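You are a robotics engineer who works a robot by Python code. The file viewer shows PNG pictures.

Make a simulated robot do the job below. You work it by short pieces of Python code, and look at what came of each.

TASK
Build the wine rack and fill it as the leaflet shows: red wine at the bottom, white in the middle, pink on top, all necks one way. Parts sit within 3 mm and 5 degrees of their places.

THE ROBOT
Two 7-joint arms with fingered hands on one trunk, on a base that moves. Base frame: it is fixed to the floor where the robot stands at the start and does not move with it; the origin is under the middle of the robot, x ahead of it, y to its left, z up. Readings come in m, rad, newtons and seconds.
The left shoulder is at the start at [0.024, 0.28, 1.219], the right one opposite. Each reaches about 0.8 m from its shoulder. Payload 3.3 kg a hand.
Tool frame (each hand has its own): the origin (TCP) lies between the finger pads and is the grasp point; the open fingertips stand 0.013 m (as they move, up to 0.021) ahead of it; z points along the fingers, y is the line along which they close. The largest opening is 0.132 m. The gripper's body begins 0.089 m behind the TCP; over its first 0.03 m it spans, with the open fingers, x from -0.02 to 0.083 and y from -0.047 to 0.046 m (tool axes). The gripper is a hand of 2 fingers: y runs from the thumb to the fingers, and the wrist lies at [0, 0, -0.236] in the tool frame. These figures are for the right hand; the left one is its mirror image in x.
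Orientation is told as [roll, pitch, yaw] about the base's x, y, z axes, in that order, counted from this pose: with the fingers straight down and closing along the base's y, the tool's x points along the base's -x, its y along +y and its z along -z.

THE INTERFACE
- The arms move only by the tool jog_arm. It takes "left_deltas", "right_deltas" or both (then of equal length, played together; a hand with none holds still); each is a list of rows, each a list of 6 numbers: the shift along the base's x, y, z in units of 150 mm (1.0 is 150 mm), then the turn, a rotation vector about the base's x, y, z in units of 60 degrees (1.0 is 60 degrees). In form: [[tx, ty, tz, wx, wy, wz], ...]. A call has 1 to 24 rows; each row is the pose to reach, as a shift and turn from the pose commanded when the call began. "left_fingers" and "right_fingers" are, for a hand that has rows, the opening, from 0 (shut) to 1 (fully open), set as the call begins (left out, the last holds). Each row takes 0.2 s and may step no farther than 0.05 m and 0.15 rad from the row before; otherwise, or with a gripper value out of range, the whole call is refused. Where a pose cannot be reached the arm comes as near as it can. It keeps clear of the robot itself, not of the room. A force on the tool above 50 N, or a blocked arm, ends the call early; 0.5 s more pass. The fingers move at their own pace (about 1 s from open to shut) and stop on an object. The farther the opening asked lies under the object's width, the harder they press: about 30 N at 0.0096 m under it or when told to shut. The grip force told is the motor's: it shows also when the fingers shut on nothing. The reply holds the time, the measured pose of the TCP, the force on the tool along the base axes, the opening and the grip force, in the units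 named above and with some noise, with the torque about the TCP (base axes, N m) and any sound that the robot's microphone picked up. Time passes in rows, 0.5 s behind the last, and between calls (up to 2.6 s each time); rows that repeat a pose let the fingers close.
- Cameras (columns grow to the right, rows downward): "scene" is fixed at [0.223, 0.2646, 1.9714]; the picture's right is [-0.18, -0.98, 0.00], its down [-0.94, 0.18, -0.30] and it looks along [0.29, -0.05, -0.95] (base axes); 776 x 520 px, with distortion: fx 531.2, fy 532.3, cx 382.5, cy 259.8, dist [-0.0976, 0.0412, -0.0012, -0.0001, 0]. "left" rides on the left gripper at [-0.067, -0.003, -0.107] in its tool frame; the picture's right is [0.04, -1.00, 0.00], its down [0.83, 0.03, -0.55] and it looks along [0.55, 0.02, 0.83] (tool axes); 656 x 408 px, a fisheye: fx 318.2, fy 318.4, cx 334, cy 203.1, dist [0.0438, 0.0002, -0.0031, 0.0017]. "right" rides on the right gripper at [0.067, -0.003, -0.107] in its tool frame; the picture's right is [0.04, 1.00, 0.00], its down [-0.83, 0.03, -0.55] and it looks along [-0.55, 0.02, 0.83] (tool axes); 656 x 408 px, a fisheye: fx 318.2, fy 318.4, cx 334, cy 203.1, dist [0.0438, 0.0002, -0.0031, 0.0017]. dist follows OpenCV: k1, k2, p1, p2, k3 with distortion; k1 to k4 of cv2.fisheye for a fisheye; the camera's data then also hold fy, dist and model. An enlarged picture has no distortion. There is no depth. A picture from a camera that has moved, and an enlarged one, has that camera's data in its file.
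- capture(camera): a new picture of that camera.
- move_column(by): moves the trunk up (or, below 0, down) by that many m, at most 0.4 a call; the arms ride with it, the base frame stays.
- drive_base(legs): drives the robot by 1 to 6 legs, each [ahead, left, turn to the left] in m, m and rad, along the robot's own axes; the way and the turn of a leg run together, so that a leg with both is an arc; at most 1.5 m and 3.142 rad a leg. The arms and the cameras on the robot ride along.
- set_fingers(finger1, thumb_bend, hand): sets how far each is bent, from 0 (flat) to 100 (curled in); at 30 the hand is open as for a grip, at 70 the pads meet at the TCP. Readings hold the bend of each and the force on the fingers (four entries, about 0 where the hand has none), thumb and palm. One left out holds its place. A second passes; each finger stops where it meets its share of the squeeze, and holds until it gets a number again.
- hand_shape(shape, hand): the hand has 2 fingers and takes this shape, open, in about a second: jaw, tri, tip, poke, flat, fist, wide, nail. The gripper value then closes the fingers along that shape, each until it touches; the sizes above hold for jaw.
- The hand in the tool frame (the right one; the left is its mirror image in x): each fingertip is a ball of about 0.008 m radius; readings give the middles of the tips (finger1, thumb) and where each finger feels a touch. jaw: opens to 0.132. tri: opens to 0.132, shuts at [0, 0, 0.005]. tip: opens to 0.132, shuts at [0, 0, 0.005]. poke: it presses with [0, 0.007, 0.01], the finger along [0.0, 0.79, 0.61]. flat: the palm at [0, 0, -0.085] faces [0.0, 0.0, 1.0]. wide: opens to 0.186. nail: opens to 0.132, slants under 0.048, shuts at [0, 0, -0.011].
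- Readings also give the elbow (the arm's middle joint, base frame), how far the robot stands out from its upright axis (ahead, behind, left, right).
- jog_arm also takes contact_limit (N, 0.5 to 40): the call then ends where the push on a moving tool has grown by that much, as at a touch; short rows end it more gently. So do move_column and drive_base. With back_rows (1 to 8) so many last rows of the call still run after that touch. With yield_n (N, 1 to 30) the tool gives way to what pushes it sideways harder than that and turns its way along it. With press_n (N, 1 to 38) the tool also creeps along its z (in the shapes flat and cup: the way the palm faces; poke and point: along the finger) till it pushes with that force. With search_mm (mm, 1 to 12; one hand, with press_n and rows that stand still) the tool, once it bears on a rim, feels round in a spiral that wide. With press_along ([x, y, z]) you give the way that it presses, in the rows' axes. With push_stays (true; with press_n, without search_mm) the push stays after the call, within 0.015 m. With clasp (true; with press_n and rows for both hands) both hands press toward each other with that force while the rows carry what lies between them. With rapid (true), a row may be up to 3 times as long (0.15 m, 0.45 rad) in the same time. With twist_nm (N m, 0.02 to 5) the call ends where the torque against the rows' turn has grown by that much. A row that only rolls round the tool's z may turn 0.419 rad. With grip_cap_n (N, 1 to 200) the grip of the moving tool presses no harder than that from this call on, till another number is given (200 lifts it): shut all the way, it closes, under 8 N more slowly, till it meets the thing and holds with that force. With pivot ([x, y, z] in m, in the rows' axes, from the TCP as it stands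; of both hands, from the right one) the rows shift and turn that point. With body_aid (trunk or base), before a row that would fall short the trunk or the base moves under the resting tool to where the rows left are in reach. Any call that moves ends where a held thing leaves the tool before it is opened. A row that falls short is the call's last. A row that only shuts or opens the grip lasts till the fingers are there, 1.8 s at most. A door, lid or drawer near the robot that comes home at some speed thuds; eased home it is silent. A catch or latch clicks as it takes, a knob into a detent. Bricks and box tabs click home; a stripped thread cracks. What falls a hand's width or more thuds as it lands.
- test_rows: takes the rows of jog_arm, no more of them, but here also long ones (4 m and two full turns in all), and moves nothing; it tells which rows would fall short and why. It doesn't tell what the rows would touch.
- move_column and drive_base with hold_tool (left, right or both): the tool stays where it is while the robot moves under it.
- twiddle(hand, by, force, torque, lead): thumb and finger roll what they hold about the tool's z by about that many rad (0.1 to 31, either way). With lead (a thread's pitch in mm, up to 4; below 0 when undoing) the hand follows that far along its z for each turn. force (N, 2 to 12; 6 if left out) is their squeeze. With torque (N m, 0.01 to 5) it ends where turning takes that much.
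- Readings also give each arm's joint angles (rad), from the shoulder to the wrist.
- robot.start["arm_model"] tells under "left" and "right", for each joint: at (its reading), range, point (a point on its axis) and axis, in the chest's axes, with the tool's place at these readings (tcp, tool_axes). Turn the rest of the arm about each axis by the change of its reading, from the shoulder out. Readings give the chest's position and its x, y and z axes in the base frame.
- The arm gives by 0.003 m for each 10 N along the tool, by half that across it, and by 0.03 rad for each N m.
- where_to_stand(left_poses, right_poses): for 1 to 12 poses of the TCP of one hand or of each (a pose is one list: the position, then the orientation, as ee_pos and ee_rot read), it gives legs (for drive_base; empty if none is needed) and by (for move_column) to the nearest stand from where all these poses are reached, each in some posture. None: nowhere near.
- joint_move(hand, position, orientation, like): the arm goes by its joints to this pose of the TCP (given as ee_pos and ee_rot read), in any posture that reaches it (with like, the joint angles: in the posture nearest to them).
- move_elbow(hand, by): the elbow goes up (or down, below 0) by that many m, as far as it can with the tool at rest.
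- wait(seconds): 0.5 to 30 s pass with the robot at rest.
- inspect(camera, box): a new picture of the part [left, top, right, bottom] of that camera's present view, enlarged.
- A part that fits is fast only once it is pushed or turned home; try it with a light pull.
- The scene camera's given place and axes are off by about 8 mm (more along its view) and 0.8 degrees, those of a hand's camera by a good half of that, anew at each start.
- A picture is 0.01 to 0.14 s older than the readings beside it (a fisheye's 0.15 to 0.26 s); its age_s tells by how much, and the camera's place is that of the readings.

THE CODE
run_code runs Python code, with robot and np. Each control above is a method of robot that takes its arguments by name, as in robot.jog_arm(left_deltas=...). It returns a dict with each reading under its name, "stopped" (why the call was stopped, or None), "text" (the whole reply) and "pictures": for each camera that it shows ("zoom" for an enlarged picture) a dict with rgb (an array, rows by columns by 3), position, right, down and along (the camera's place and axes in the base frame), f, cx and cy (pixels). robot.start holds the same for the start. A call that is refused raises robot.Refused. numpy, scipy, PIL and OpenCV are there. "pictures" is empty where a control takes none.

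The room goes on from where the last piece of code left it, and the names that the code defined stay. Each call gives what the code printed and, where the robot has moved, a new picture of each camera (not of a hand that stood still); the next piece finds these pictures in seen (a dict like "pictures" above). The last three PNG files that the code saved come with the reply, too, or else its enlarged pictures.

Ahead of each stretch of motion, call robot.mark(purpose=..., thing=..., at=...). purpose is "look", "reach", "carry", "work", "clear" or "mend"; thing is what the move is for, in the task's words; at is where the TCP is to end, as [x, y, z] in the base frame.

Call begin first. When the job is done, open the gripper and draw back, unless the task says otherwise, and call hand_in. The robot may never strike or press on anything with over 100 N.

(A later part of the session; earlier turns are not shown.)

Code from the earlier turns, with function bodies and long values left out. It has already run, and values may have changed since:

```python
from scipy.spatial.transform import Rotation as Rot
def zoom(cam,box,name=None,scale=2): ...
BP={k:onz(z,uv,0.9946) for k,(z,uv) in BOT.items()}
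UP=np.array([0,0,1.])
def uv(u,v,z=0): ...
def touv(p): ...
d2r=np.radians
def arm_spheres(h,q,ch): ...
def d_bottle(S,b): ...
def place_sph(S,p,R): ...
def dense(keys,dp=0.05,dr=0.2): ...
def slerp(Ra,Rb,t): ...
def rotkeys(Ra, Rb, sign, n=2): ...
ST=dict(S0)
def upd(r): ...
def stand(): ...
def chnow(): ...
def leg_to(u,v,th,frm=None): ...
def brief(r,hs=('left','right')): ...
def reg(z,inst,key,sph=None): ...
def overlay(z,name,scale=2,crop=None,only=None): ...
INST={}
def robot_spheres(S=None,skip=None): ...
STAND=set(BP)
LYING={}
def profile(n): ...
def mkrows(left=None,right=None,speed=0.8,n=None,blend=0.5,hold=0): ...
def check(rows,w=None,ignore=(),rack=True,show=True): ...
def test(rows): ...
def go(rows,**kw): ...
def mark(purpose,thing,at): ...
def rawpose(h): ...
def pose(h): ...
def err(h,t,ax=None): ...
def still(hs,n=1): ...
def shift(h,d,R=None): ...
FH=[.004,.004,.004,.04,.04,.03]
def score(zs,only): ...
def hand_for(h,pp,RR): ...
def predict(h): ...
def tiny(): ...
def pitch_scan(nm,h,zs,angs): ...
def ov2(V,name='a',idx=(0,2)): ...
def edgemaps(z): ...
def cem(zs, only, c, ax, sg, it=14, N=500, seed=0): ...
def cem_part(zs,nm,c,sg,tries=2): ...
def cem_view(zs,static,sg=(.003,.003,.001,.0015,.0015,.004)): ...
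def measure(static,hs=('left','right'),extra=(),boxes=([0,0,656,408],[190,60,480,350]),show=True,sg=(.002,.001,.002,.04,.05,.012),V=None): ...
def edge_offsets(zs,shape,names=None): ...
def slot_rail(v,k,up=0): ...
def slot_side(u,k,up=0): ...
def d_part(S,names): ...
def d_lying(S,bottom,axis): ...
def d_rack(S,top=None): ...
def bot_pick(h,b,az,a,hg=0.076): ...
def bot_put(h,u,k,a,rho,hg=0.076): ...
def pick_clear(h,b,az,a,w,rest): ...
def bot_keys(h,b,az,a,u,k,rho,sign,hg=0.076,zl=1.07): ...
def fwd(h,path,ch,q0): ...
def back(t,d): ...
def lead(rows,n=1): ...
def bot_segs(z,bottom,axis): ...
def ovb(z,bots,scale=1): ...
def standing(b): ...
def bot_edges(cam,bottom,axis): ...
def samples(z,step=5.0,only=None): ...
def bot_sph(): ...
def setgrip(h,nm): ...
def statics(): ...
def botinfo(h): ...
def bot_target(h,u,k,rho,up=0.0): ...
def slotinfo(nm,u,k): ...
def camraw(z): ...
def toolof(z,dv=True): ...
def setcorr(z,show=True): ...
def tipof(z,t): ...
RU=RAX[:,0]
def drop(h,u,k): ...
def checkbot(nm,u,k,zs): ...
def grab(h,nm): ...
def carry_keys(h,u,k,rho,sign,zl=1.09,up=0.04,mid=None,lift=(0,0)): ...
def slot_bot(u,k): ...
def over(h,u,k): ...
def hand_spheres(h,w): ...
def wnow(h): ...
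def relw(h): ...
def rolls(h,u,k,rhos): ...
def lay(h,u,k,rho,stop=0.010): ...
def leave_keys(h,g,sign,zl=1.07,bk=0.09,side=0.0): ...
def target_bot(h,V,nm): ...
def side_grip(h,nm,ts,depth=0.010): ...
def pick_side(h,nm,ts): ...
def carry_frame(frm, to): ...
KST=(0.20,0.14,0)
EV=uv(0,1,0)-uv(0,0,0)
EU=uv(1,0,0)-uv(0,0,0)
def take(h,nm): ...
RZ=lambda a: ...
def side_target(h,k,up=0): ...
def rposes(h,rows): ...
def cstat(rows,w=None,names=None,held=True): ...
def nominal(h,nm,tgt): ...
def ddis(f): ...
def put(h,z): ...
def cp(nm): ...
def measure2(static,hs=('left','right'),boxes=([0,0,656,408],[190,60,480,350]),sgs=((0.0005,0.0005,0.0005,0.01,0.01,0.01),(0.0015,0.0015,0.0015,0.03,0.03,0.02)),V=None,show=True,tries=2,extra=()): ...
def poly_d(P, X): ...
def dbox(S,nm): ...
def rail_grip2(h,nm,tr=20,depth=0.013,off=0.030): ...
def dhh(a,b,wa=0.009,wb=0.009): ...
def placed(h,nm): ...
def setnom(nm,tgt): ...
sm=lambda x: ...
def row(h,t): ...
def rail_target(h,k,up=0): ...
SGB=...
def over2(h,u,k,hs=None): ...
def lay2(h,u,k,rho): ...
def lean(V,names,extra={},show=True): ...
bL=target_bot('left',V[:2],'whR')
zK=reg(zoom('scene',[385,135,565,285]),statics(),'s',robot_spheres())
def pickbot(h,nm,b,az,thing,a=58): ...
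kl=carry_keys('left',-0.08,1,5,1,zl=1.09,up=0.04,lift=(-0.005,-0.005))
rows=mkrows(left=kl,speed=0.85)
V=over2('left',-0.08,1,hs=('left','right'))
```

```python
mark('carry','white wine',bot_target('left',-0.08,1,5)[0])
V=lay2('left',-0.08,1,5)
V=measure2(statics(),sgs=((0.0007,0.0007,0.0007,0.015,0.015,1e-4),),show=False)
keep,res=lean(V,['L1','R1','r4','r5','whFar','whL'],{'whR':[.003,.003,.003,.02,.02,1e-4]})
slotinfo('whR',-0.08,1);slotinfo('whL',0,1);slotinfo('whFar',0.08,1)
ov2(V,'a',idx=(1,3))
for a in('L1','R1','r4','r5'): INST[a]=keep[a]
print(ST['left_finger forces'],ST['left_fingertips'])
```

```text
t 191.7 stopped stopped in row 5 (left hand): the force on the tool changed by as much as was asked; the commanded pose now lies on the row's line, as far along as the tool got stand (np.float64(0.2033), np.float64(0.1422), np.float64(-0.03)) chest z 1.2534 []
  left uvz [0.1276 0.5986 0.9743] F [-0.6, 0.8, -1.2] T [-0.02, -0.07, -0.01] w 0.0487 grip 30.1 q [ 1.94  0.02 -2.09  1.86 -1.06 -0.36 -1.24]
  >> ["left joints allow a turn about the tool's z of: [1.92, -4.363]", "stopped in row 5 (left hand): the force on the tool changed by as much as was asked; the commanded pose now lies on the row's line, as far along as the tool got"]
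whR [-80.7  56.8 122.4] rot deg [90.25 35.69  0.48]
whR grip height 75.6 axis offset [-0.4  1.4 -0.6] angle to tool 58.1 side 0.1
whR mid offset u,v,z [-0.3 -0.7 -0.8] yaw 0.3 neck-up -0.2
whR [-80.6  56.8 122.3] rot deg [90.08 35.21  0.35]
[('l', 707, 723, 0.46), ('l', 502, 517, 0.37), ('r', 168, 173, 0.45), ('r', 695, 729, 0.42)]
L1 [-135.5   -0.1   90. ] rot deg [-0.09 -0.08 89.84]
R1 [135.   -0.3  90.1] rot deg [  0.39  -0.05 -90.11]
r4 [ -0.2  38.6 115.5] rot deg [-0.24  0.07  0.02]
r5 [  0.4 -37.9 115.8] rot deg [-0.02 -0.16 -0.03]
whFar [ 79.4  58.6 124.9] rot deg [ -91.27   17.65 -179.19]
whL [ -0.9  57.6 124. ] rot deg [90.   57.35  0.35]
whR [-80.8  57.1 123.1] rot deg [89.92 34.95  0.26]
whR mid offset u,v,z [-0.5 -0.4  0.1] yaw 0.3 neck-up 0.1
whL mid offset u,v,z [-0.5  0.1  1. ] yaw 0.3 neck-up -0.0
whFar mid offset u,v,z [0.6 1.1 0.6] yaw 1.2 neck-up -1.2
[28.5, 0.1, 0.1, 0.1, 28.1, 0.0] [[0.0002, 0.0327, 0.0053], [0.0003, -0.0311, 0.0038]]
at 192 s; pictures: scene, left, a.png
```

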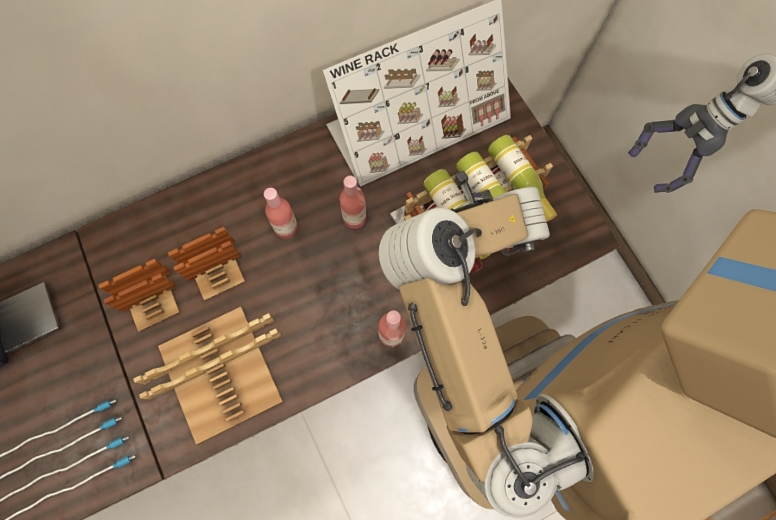

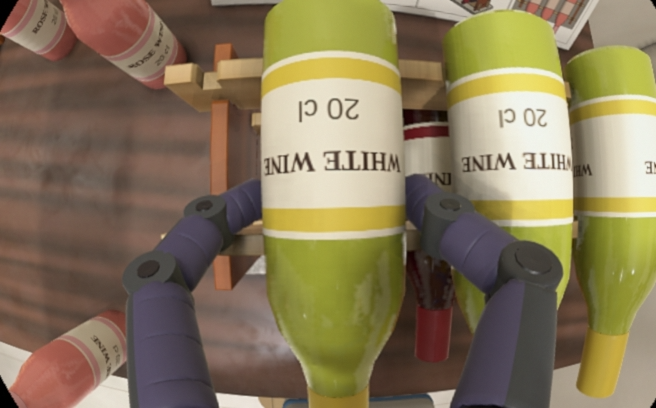

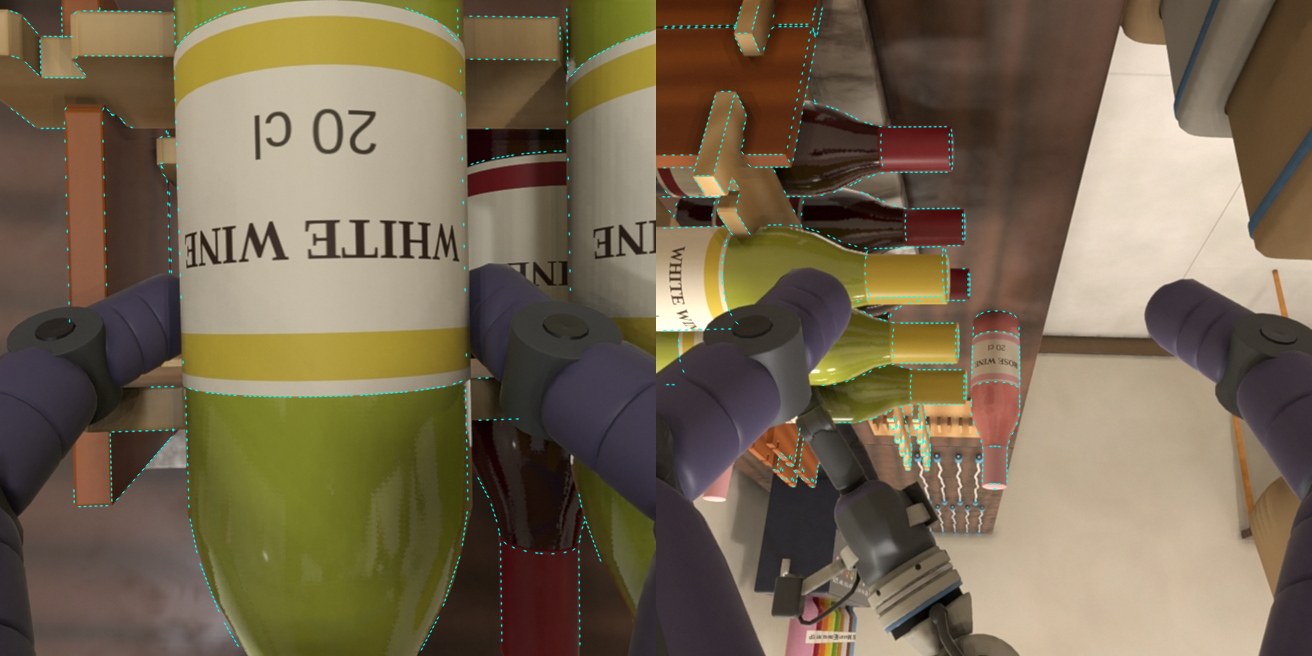

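```python
setgrip('left','whR');wr=relw('left');drop('left',-0.08,1)
for n in('whL','whFar'): LYING[n]=(INST[n][1].copy(),INST[n][2][:,2].copy())
def ch_at(st,dz=0):
    cf=carry_frame(st,stand());c=chnow();p,R=cf(c);return p+UP*dz,R
qL0=np.array([2.04,0.59,-1.94,1.36,-1.22,0.72,-0.76]);qR0=np.array(ST['right_joint angles'])
def evalpick(h,nm,st,ts,dz=0):
    g=side_grip(h,nm,ts,0.009);c=ch_at(st,dz)
    path=dense([(g[0]+UP*0.2-EV*0.04,g[1]),(g[0]+UP*0.1,g[1]),g])
    m=fwd(h,path,c,qL0 if h=='left' else qR0)
    S=place_sph(hand_spheres(h,0.016),*g);S=np.vstack([S,arm_spheres(h,np.array(m[4]),c)])
    return m[0],m[4][3],round(1000*min(d_bottle(S,BP[b]) for b in STAND))
for st in((-0.305,0.245,-5),(-0.305,0.26,-5),(-0.32,0.26,-5),(-0.305,0.26,-8)):
    print(st,'L',[(ts,evalpick('left','L2',st,ts)) for ts in(20,25,30)],'R',[(ts,evalpick('right','R2',st,ts)) for ts in(22,26,30,34)])
```

```text
(-0.305, 0.245, -5) L [(20, (0.04, 0.5, 311)), (25, (0.0, 0.5, 311)), (30, (-0.06, 0.4, 311))] R [(22, (-1.0, 0.3, 40)), (26, (-0.13, 0.3, 32)), (30, (-0.03, 0.4, 24)), (34, (0.06, 0.5, 18))]
(-0.305, 0.26, -5) L [(20, (0.25, 0.7, 311)), (25, (0.22, 0.7, 311)), (30, (0.17, 0.6, 311))] R [(22, (-0.01, 0.4, 40)), (26, (0.11, 0.6, 32)), (30, (0.21, 0.7, 24)), (34, (0.28, 0.7, 18))]
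(-0.32, 0.26, -5) L [(20, (0.27, 0.7, 311)), (25, (0.24, 0.7, 311)), (30, (0.2, 0.6, 311))] R [(22, (0.11, 0.6, 40)), (26, (0.22, 0.7, 32)), (30, (0.3, 0.7, 24)), (34, (0.35, 0.8, 18))]
(-0.305, 0.26, -8) L [(20, (0.05, 0.5, 311)), (25, (0.01, 0.5, 311)), (30, (-0.05, 0.4, 311))] R [(22, (0.2, 0.7, 40)), (26, (0.28, 0.8, 32)), (30, (0.36, 0.8, 24)), (34, (0.42, 0.9, 18))]
at 192 s; pictures: none, as the robot has not moved
```

```python
PST=(-0.302,0.26,-5)
gL=side_grip('left','L2',22,0.009);gR=side_grip('right','R2',30,0.009)
cf=carry_frame(stand(),PST)
tL=cf((gL[0]+UP*0.195-EV*0.06-EU*0.01,gL[1]));print(touv(tL[0]))
pL=pose('left');f=rotkeys(pL[1],tL[1],-1)
print(np.degrees(np.linalg.norm(Rot.from_matrix(f(0.5)@pL[1].T).as_rotvec()))*2)
kl=[(pL[0]-pL[1][:,2]*0.02+UP*0.055-RU*0.002,pL[1],(0.3,0.5)),(uv(0.09,0.59,1.085),f(0.3)),tL]
rows=lead(mkrows(left=kl,speed=0.85))
check(rows,w={'left':wr});test(rows)
mark('clear','white wine',tL[0])
r=go(rows,left_fingers=0.475)
V=measure2(statics())
zK=reg(zoom('scene',[385,135,565,285]),statics(),'s',robot_spheres())
for n,u in(('whR',-0.08),('whL',0),('whFar',0.08)): checkbot(n,u,1,[zK]+V)
overlay(zK,'k',1.5)
```

```text
[-0.0069  0.6068  1.083 ]
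93.01335485360784
left 18 rows {'bottle': (0.108, 17), 'leaf': (0.244, 0), 'rack': (0.003, 0), 'other': (0.273, 2), 'marg': (0.288, 15)} qend [ 2.06  0.51 -2.03  1.3  -1.17  0.75 -0.76]
test: every row is in reach
left fingertips at the last pose, as now bent (base frame): [[0.549, 0.17, 1.078], [0.611, 0.183, 1.079]]
t 196.5 stopped None stand (np.float64(0.2033), np.float64(0.1422), np.float64(-0.03)) chest z 1.2536 []
  left uvz [-0.008   0.6079  1.0823] F [-0.2, 0.1, 0.0] T [-0.02, 0.0, -0.01] w 0.0637 grip 0.1 q [ 2.04  0.52 -1.95  1.3  -1.25  0.7  -0.79]
  >> ["left joints allow a turn about the tool's z of: [2.618, -3.84]"]
[('l', 322, 323, 0.43), ('l', 735, 752, 0.53), ('r', 170, 174, 0.48), ('r', 721, 755, 0.46)]
corr left [ 0.3 -0.6 -0.4] [-0.08  0.01  0.12]
corr right [ 1.  -0.5  0.5] [-0.1   0.05  0.11]
scores [0.74, 0.69]
whR mid offset u,v,z [-0.3 -0.7  0.8] yaw -0.1 neck-up -0.2
whL mid offset u,v,z [-0.1  0.4  0.7] yaw -0.2 neck-up -0.2
whFar mid offset u,v,z [0.3 1.1 0.5] yaw 0.6 neck-up -1.4
at 196 s; pictures: scene, left, k.png
```

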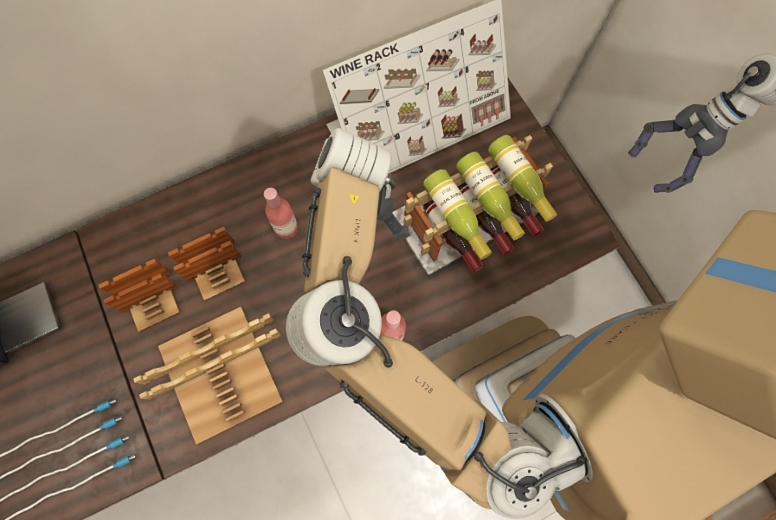

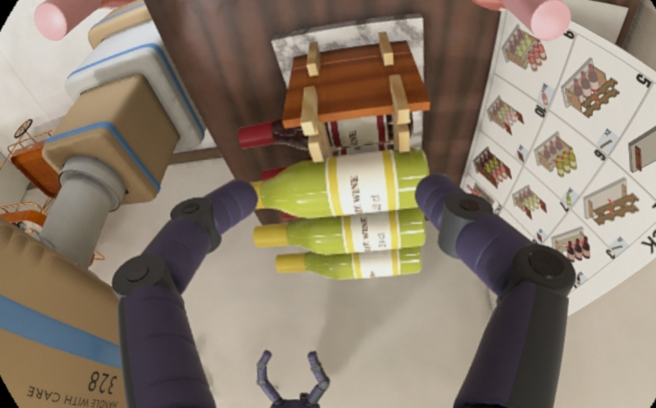

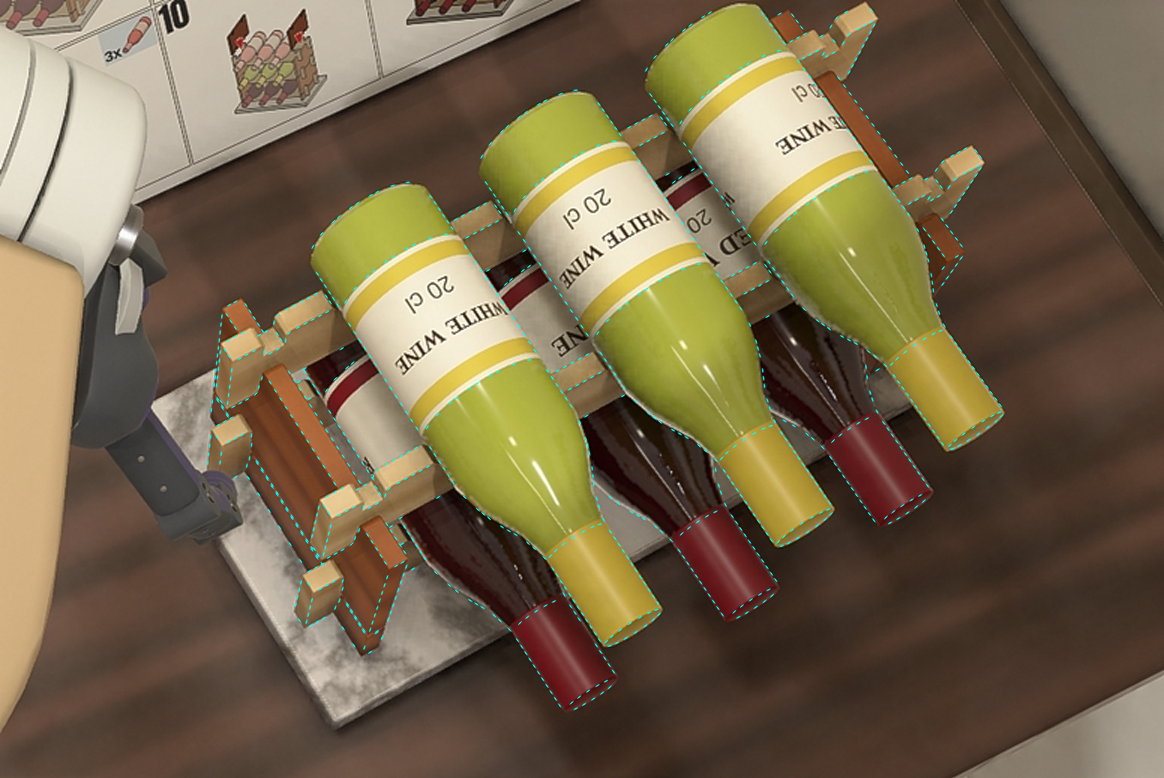

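```python
mark('reach','side boards',gL[0])
r=upd(robot.drive_base(legs=[leg_to(*PST)]));brief(r)
hL=(gL[0]+UP*0.035,gL[1]);hR=(gR[0]+UP*0.035,gR[1])
kl=[(uv(-0.548,0.755,1.00),gL[1]),hL]
kr=[(uv(-0.36,0.715,1.07),gR[1]),(uv(-0.385,0.757,0.98),gR[1]),hR]
rows=mkrows(left=kl,right=kr,speed=0.8)
check(rows,w={'left':0.02,'right':0.02});test(rows)
```

```text
t 199.7 stopped None stand (np.float64(-0.3003), np.float64(0.2624), np.float64(-4.44)) chest z 1.2534 []
  left uvz [-0.5518  0.7087  1.0835] F [-0.2, -1.0, -0.8] T [0.02, 0.02, 0.0] w 0.0637 grip 0.0 q [ 2.04  0.52 -1.95  1.3  -1.25  0.7  -0.79]
  right uvz [-0.0752  0.6105  1.0785] F [-0.4, 0.9, 0.1] T [0.02, 0.0, 0.03] w 0.0647 grip 0.1 q [ 2.27  1.11 -2.06  2.12 -1.04  0.58 -0.41]
left 14 rows {'bottle': (0.311, 13), 'leaf': (0.542, 13), 'rack': (0.579, 13), 'other': (0.142, 11), 'marg': (0.238, 0)} qend [ 1.65  0.25 -2.18  0.79 -0.91  0.78 -0.89]
right 14 rows {'bottle': (0.032, 13), 'leaf': (0.266, 13), 'rack': (0.147, 0), 'other': (0.142, 11), 'marg': (0.267, 13)} qend [ 1.6  -0.13 -2.14  0.76 -0.61  0.61 -0.23]
test: every row is in reach
left fingertips at the last pose, as now bent (base frame): [[0.544, 0.723, 0.918], [0.621, 0.745, 0.919]]
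right fingertips at the last pose, as now bent (base frame): [[0.589, 0.569, 0.918], [0.667, 0.592, 0.919]]
at 200 s; pictures: scene, right, left
```

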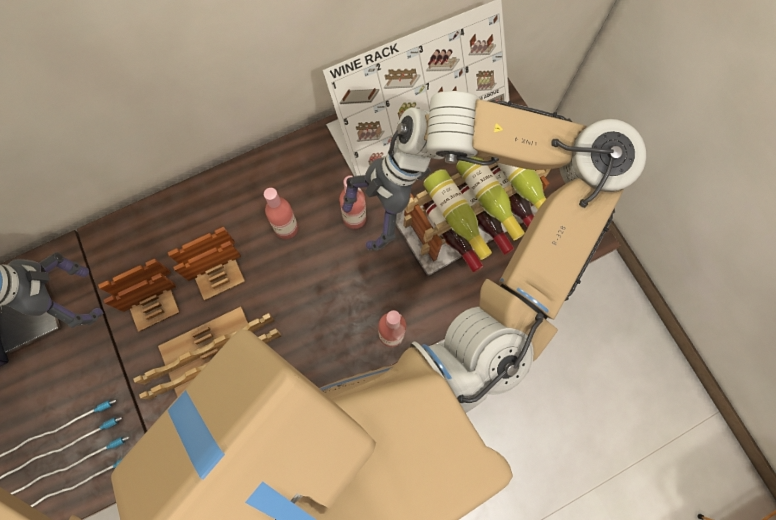

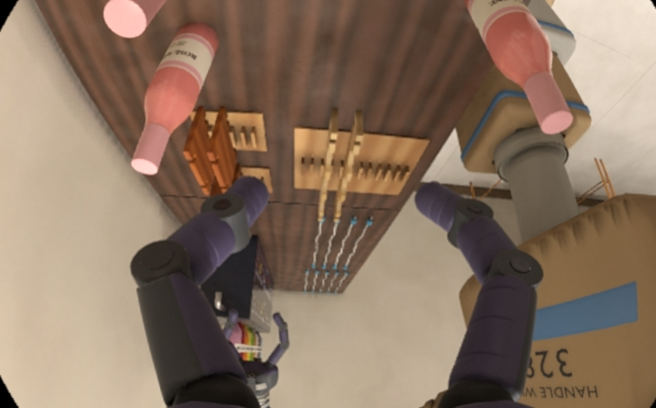

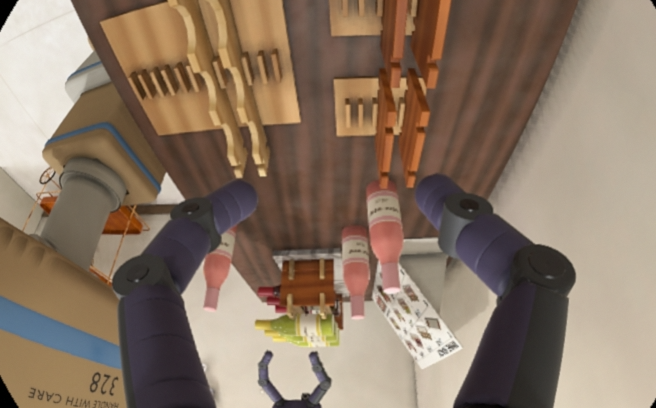

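```python
mark('reach','side boards',gL[0])
r=go(rows,left_fingers=0.115,right_fingers=0.115)
V=measure2(statics())
keep,res=lean(V,['L2','R2'],show=False)
print([np.round(touv(INST[a][1]),4) for a in('L2','R2')])
gL=side_grip('left','L2',22,0.009);gR=side_grip('right','R2',30,0.009)
err('left',gL);err('right',gR);print(ST['left_fingertips'],ST['right_fingertips'])
ov2(V,'a',idx=(1,3))
```

```text
t 203.6 stopped None stand (np.float64(-0.2999), np.float64(0.2623), np.float64(-4.44)) chest z 1.2544 []
  left uvz [-0.5421  0.7644  0.9212] F [-0.3, 0.2, -0.1] T [-0.01, -0.05, 0.01] w 0.0143 grip 0.1 q [ 1.66  0.29 -2.1   0.84 -0.97  0.7  -0.91]
  right uvz [-0.3775  0.7649  0.9237] F [0.5, 0.9, -0.6] T [-0.01, -0.03, -0.03] w 0.0157 grip 0.0 q [ 1.61 -0.1  -2.1   0.83 -0.64  0.56 -0.25]
  >> ["left joints allow a turn about the tool's z of: [2.443, -4.363]", "right joints allow a turn about the tool's z of: [2.443, -3.142]"]
[('l', 441, 445, 0.39), ('l', 501, 515, 0.42), ('r', 448, 460, 0.4), ('r', 464, 471, 0.35)]
corr left [-1.7 -0.8 -0.5] [-0.14 -0.14 -0.11]
corr right [ 0.4  0.4 -1.1] [-0.2   0.    0.11]
scores [0.77, 0.76]
L2 [-736.1  182.2   47.2] rot deg [-0.33 -0.2  -3.09]
R2 [-576.5  173.4   47.4] rot deg [-0.15  0.12 -3.17]
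[array([-0.54  ,  0.7648,  0.8925]), array([-0.3802,  0.765 ,  0.8927])]
err left [-2.4 -0.6 33.4] [ 0.18 -0.03 -0.29]
err right [-0.2  0.8 34.5] [-0.05 -0.26  0.09]
[[-0.0001, 0.0163, 0.0062], [0.0, -0.0153, 0.0048]] [[-0.0004, 0.0151, 0.0043], [-0.0001, -0.0163, 0.0043]]
at 204 s; pictures: scene, right, left, a.png
```

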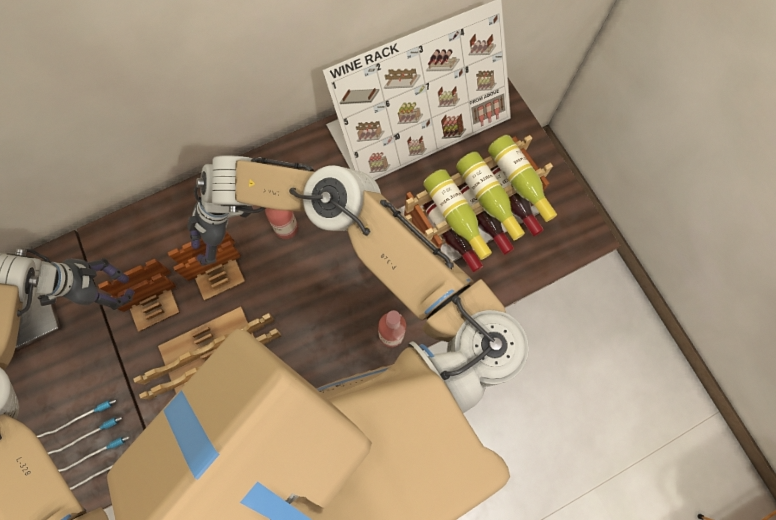

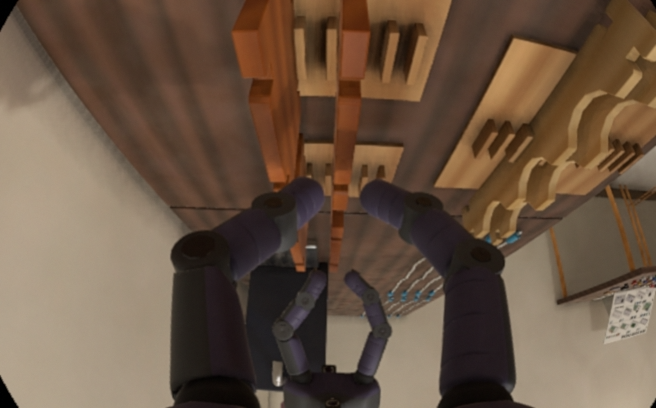

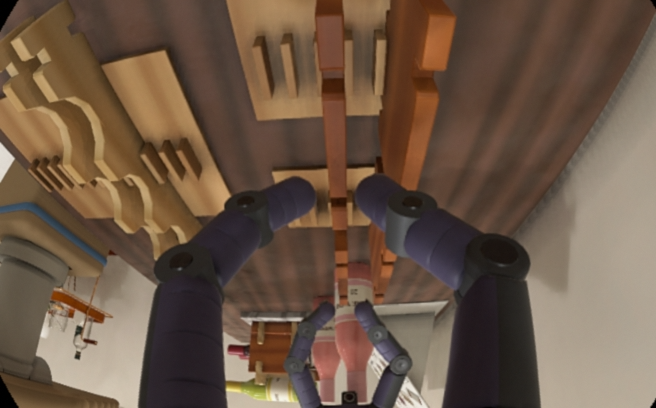

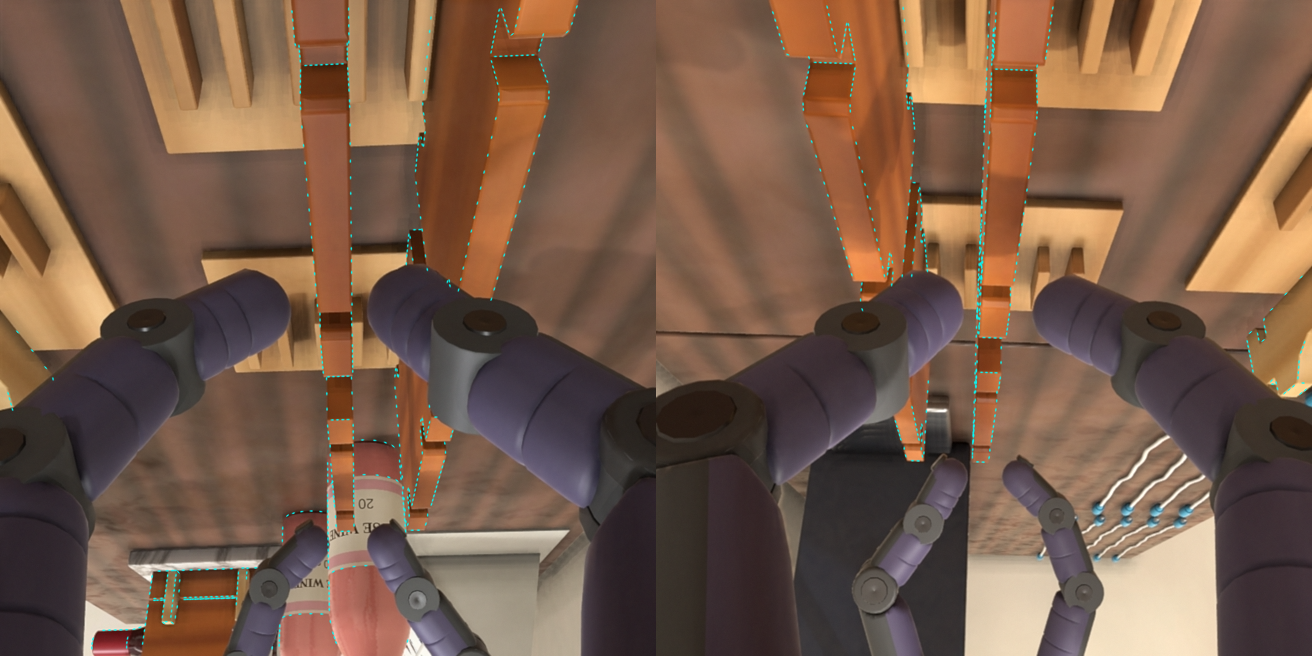

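```python
tL=(gL[0]-EV*0.0005,gL[1]);tR=(gR[0]-EV*0.0005,gR[1])
rows=mkrows(left=[tL],right=[tR],speed=0.5);check(rows)
mark('reach','side boards',tL[0])
r=go(rows,contact_limit=5)
err('left',tL);err('right',tR);print(ST['left_finger forces'],ST['right_finger forces'])
if r['stopped'] is None and max(ST['left_finger forces']+ST['right_finger forces'])<2:
    r=go(still(('left','right'),1),left_fingers=0,right_fingers=0)
    print(ST['left_fingertips'],ST['right_fingertips'])
    take('left','L2');take('right','R2')
    SGS=((0.0007,0.0007,0.0007,0.015,0.01,0.01),(0.002,0.002,0.002,0.05,0.03,0.03))
    V=measure2(statics(),sgs=SGS);ov2(V,'a',idx=(1,3))
    cf=carry_frame(stand(),KST)
    cL=cf(side_target('left',1,0.10));cR=cf(side_target('right',1,0.10))
    print(touv(cL[0]),touv(cR[0]))
    pL=pose('left');pR=pose('right')
    kl=[(pL[0]+UP*0.05,pL[1]),(pL[0]+UP*0.12-EV*0.008,pL[1]),cL]
    kr=[(pR[0]+UP*0.05,pR[1]),(pR[0]+UP*0.12-EV*0.008,pR[1]),(uv(-0.345,0.745,1.12),slerp(pR[1],cR[1],0.45)),cR]
    rows=mkrows(left=kl,right=kr,speed=0.7)
    check(rows);cstat(rows);test(rows)
```

```text
left 3 rows {'bottle': (0.311, 2), 'leaf': (0.541, 2), 'rack': (0.574, 2), 'other': (0.143, 2), 'marg': (0.275, 2)} qend [ 1.56  0.23 -2.14  0.73 -0.9   0.73 -0.93]
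right 3 rows {'bottle': (0.025, 2), 'leaf': (0.256, 2), 'rack': (0.244, 2), 'other': (0.143, 2), 'marg': (0.249, 2)} qend [ 1.51 -0.15 -2.15  0.7  -0.59  0.58 -0.28]
t 205.6 stopped None stand (np.float64(-0.2999), np.float64(0.2623), np.float64(-4.44)) chest z 1.2544 []
  left uvz [-0.5413  0.7656  0.8874] F [-0.8, 0.1, -0.2] T [-0.08, 0.05, -0.01] w 0.0142 grip 0.0 q [ 1.57  0.24 -2.12  0.76 -0.91  0.71 -0.92]
  right uvz [-0.3782  0.7648  0.8877] F [-0.1, -0.2, 0.9] T [-0.01, 0.01, 0.04] w 0.0157 grip 0.0 q [ 1.53 -0.12 -2.13  0.76 -0.59  0.55 -0.28]
  >> ["left joints allow a turn about the tool's z of: [2.443, -4.189]", "right joints allow a turn about the tool's z of: [1.92, -3.142]"]
err left [ 0.4  1.3 -0.3] [-0.14 -0.26  0.1 ]
err right [-0.2  0.3  0.1] [-0.06  0.09  0.37]
[0.0, 0.0, 0.1, 0.1, 0.1, 0.1] [0.1, 0.0, 0.0, 0.0, 0.0, 0.0]
t 206.8 stopped None stand (np.float64(-0.2999), np.float64(0.2623), np.float64(-4.44)) chest z 1.2544 []
  left uvz [-0.5413  0.7654  0.887 ] F [-0.7, 0.1, -0.6] T [-0.01, 0.04, -0.04] w 0.0045 grip 29.9 q [ 1.57  0.24 -2.12  0.75 -0.91  0.71 -0.92]
  right uvz [-0.3782  0.7647  0.8876] F [0.1, -0.5, -0.9] T [-0.02, 0.03, -0.05] w 0.0063 grip 29.7 q [ 1.53 -0.12 -2.13  0.76 -0.59  0.55 -0.28]
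  >> ["left joints allow a turn about the tool's z of: [2.443, -4.189]", "right joints allow a turn about the tool's z of: [1.92, -3.142]"]
[[0.0002, 0.0092, 0.0054], [0.0, -0.0091, 0.0036]] [[-0.0004, 0.008, 0.0039], [-0.0004, -0.0099, 0.0026]]
[('l', 507, 513, 0.39), ('l', 531, 546, 0.35), ('r', 414, 419, 0.4), ('r', 405, 411, 0.34)]
corr left [-0.7 -1.  -0.1] [-0.09 -0.02 -0.2 ]
corr right [ 0.7 -0.8 -1.2] [-0.2   0.09  0.01]
scores [0.76, [0.52, 0.83, 0.83, 0.85, 0.85], 0.77, [0.54, 0.81, 0.81, 0.81, 0.81]]
L2 [-736.8  181.8   48.2] rot deg [ 0.58 -0.58 -2.4 ]
R2 [-576.   172.5   48.5] rot deg [ 1.04  0.03 -3.8 ]
[-0.4669  0.7276  1.1191] [-0.199   0.7614  1.119 ]
left 22 rows {'bottle': (0.242, 8), 'leaf': (0.474, 10), 'rack': (0.503, 21), 'heldrack': (0.507, 21), 'other': (0.026, 4), 'marg': (0.104, 19)} qend [ 2.17  0.19 -1.84  1.59 -1.34  0.2   1.45]
right 22 rows {'bottle': (0.027, 0), 'leaf': (0.229, 21), 'rack': (0.247, 0), 'heldrack': (0.25, 21), 'other': (0.026, 4), 'marg': (0.198, 20)} qend [ 2.17  0.32 -1.84  1.8  -1.26  0.    1.42]
left hand [  7  18  44  77  98 111 121 131 139 147 155 162 170 177 184 191 199 206 213 219 223 224] 
   held [ 24  24  26  30  39  46  54  61  68  75  82  88  94 101 107 114 121 127 134 139 142 144]
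right hand [  8  17  39  67  97 123 142 159 174 186 196 204 210 215 219 222 224 228 232 236 239 240] 
   held [ 24  24  25  28  39  58  74  89 102 114 123 131 137 141 143 145 148 154 162 170 176 180]
test: every row is in reach
left fingertips at the last pose, as now bent (base frame): [[0.573, 0.645, 1.116], [0.565, 0.661, 1.117]]
right fingertips at the last pose, as now bent (base frame): [[0.674, 0.414, 1.116], [0.681, 0.397, 1.117]]
at 207 s; pictures: scene, right, left, a.png
```

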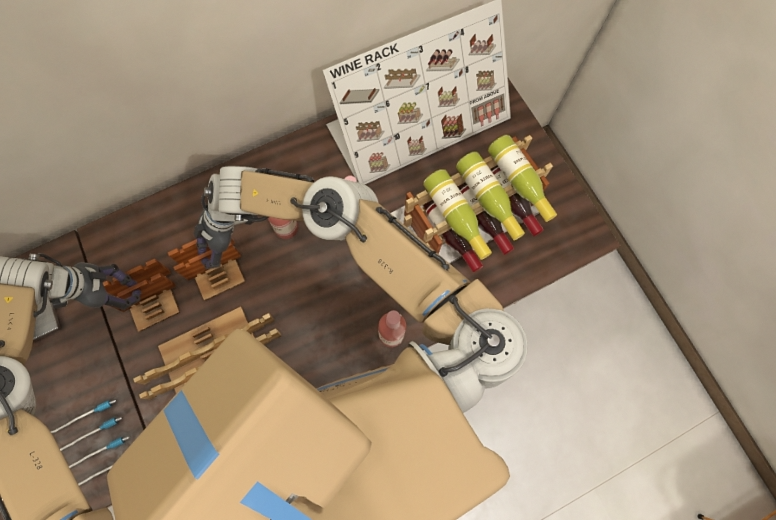

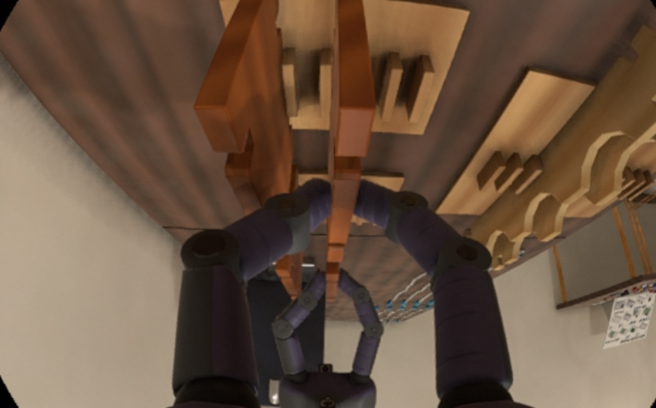

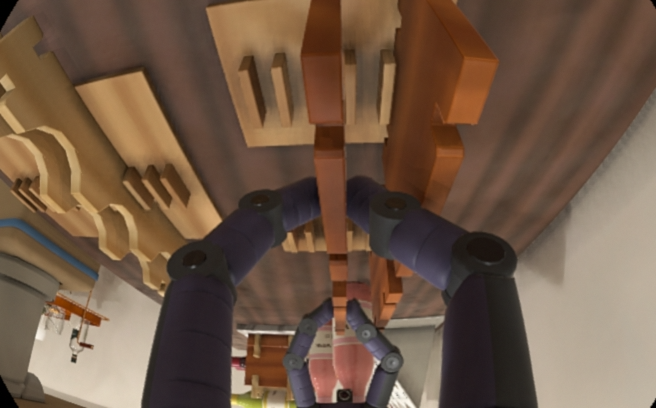

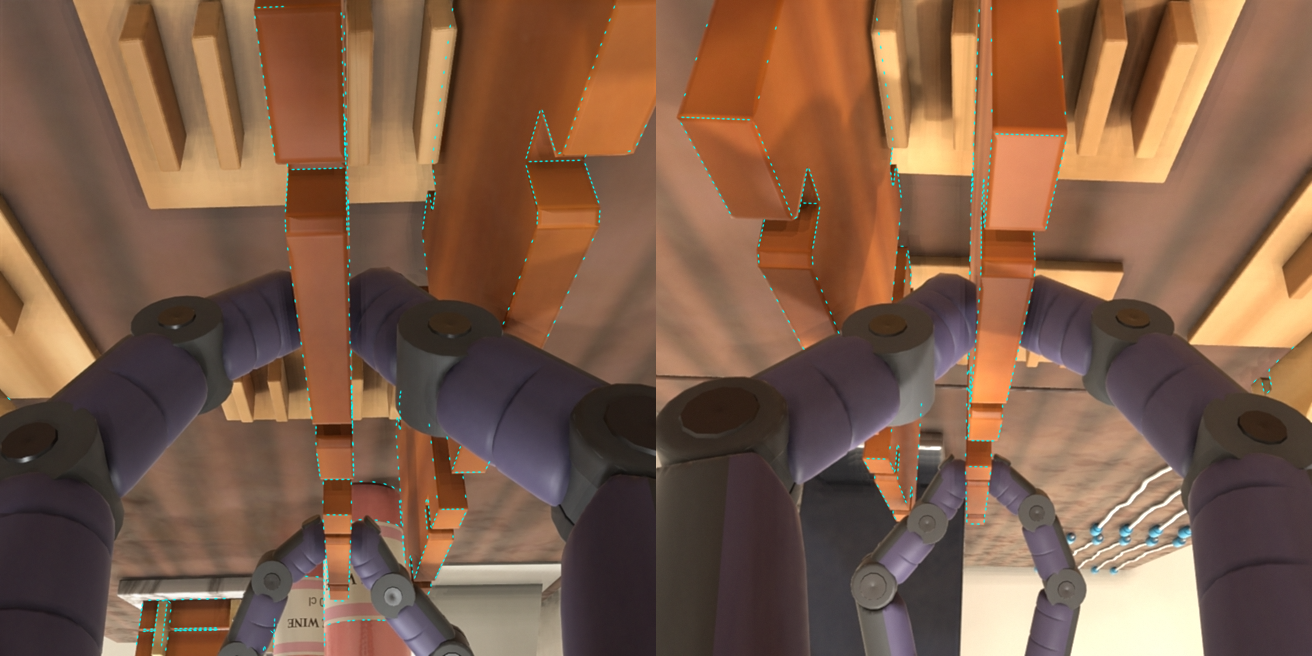

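```python
mark('carry','side boards',side_target('left',1)[0])
r=go(rows)
V=measure2(statics(),sgs=SGS)
ok=r['stopped'] is None and all(abs(INST[a][2][2,2])>0.99 and INST[a][1][2]>1.115 for a in('L2','R2'))
print(ok)
if ok:
    r=upd(robot.drive_base(legs=[leg_to(*KST)]));brief(r)
    V=measure2(statics(),sgs=SGS);V=measure2(statics(),sgs=SGS)
    hL=side_target('left',1,0.042);hR=side_target('right',1,0.042)
    rows=mkrows(left=[hL],right=[hR],speed=0.5)
    check(rows);cstat(rows)
ov2(V,'a')
```

```text
t 212.4 stopped None stand (np.float64(-0.2999), np.float64(0.2623), np.float64(-4.44)) chest z 1.2534 []
  left uvz [-0.4678  0.7274  1.1212] F [0.3, -0.2, -0.6] T [-0.02, -0.01, -0.01] w 0.0045 grip 29.6 q [ 2.25  0.16 -1.96  1.61 -1.23  0.27  1.49]
  right uvz [-0.1988  0.7616  1.118 ] F [0.6, -0.3, -0.5] T [-0.01, -0.01, 0.0] w 0.0063 grip 30.2 q [ 2.21  0.31 -1.9   1.8  -1.22  0.03  1.44]
  >> ["left joints allow a turn about the tool's z of: [4.712, -1.571]", "right joints allow a turn about the tool's z of: [1.571, -4.538]"]
[('l', 468, 471, 0.35), ('l', 321, 327, 0.16), ('r', 365, 371, 0.29), ('r', 180, 183, 0.27)]
corr left [ 0.2 -2.7 -0.5] [ 0.01 -0.05 -0.14]
corr right [ 1.3 -1.7  0.8] [0.07 0.24 0.25]
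scores [0.85, [0.52, 0.81, 0.81, 0.81, 0.81], 0.73, [0.52, 0.85, 0.84, 0.85, 0.85]]
L2 [-664.2  138.8  281.5] rot deg [ 1.51  0.19 94.81]
R2 [-394.5  160.8  280.7] rot deg [  1.11  -0.04 -86.29]
True
t 215.8 stopped None stand (np.float64(0.1948), np.float64(0.1397), np.float64(-0.14)) chest z 1.2533 []
  left uvz [0.0704 0.6156 1.1197] F [-0.5, 0.0, -0.3] T [-0.02, 0.0, -0.03] w 0.0045 grip 29.8 q [ 2.25  0.16 -1.96  1.61 -1.23  0.27  1.49]
  right uvz [0.34   0.6281 1.1202] F [0.3, 0.3, -1.0] T [0.03, 0.04, 0.02] w 0.0063 grip 29.6 q [ 2.21  0.31 -1.9   1.8  -1.22  0.03  1.44]
[('l', 837, 853, 0.4), ('l', 421, 422, 0.48), ('r', 683, 696, 0.6), ('r', 259, 266, 0.36)]
corr left [ 0.8 -2.2  0.6] [-0.03  0.08 -0.25]
corr right [ 2.1 -0.3  1.3] [0.1  0.25 0.34]
scores [0.74, [0.85, 0.85, 0.85, 0.85, 0.85], 0.69, [0.79, 0.82, 0.82, 0.82, 0.82]]
L2 [-133.3   -1.1  281.7] rot deg [ 1.64  0.24 90.35]
R2 [136.3  -0.7 281.3] rot deg [  1.14   0.11 -90.6 ]
[('l', 836, 853, 0.4), ('l', 420, 422, 0.47), ('r', 681, 697, 0.6), ('r', 259, 266, 0.35)]
corr left [ 0.8 -2.2  0.5] [-0.04  0.09 -0.25]
corr right [ 2.1 -0.2  1.3] [0.11 0.25 0.34]
scores [0.73, [0.85, 0.85, 0.85, 0.84, 0.84], 0.69, [0.82, 0.82, 0.82, 0.82, 0.82]]
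L2 [-133.2   -1.   281.7] rot deg [ 1.64  0.25 90.35]
R2 [136.2  -0.6 281.2] rot deg [  1.14   0.12 -90.6 ]
left 4 rows {'bottle': (0.102, 2), 'leaf': (0.19, 3), 'rack': (0.064, 3), 'heldrack': (0.018, 3), 'other': (0.159, 0), 'marg': (0.271, 0)} qend [ 2.14  0.19 -2.03  1.69 -1.11  0.12  1.54]
right 4 rows {'bottle': (0.352, 3), 'leaf': (0.177, 3), 'rack': (0.064, 3), 'heldrack': (0.018, 3), 'other': (0.159, 0), 'marg': (0.283, 0)} qend [ 2.1   0.31 -1.98  1.84 -1.1  -0.11  1.45]
left hand [138 119 101  92] 
   held [64 46 27 18]
right hand [138 120 102  93] 
   held [64 45 27 18]
at 216 s; pictures: scene, right, left, a.png
```

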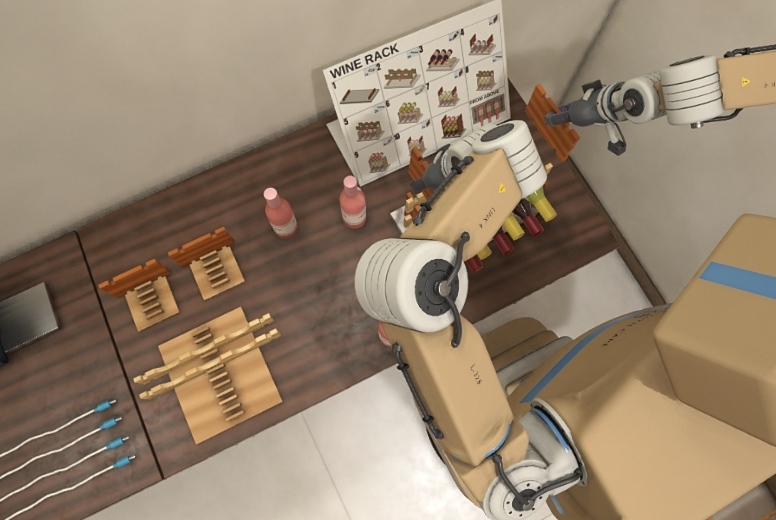

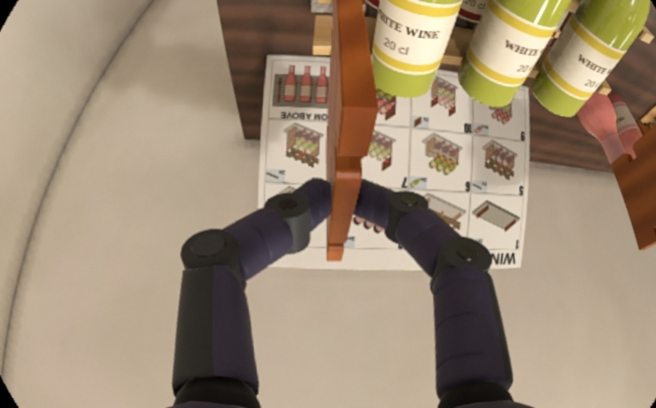

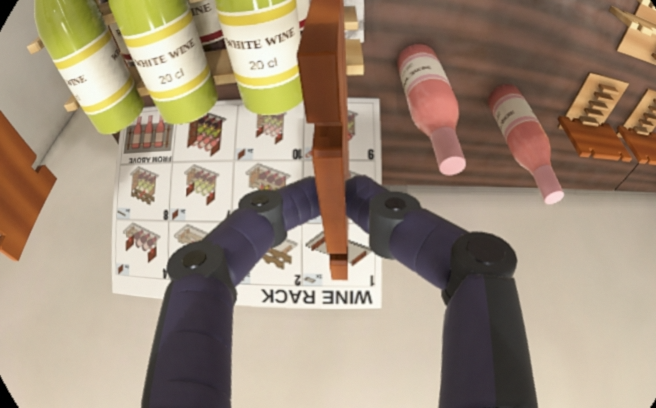

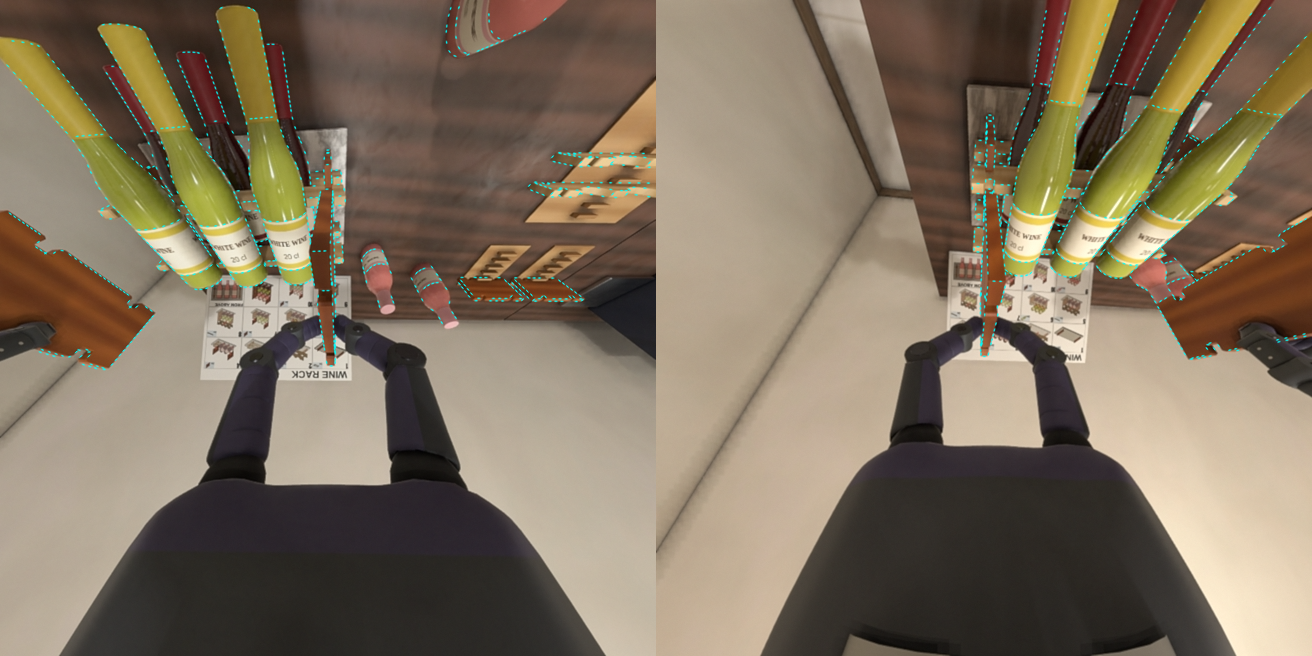

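```python
mark('carry','side boards',side_target('left',1)[0])
r=go(rows)
V=measure2(statics(),sgs=SGS)
keep,res=lean(V,['r4','r5'],{'L2':FH,'R2':FH})
ov2(V,'a',idx=(1,3))
for a in keep: INST[a]=keep[a]
```

```text
t 217.7 stopped None stand (np.float64(0.1945), np.float64(0.1399), np.float64(-0.14)) chest z 1.2533 []
  left uvz [0.0693 0.6179 1.0619] F [0.5, -0.2, -1.0] T [0.02, 0.0, 0.01] w 0.0051 grip 30.1 q [ 2.12  0.2  -1.98  1.7  -1.16  0.1   1.54]
  right uvz [0.3416 0.6306 1.0605] F [0.5, -0.4, -0.2] T [-0.02, 0.0, 0.0] w 0.0063 grip 30.0 q [ 2.08  0.32 -1.94  1.86 -1.15 -0.13  1.46]
  >> ["left joints allow a turn about the tool's z of: [4.712, -1.571]", "right joints allow a turn about the tool's z of: [1.571, -4.538]"]
[('l', 859, 875, 0.43), ('l', 550, 558, 0.57), ('r', 605, 629, 0.52), ('r', 318, 338, 0.35)]
corr left [ 0.  -3.1 -0.5] [ 0.2  -0.01 -0.15]
corr right [ 0.1 -0.3  0.6] [-0.12  0.23  0.39]
scores [0.71, [0.8, 0.8, 0.8, 0.8, 0.8], 0.64, [0.82, 0.82, 0.82, 0.82, 0.82]]
L2 [-135.9    0.   221.9] rot deg [-0.09 -0.13 90.07]
R2 [135.2   0.1 220.5] rot deg [  0.11   0.1  -90.02]
[('l', 854, 871, 0.42), ('l', 551, 555, 0.48), ('r', 604, 629, 0.51), ('r', 321, 333, 0.36)]
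r4 [  0.1  38.  116.4] rot deg [ 0.08 -0.09 -0.11]
r5 [  0.6 -38.  116.1] rot deg [-0.05 -0.05 -0.03]
L2 [-135.9    0.2  221.9] rot deg [-0.1  -0.15 90.09]
R2 [134.9   0.1 220.7] rot deg [  0.18   0.17 -90.1 ]
at 218 s; pictures: scene, right, left, a.png
```

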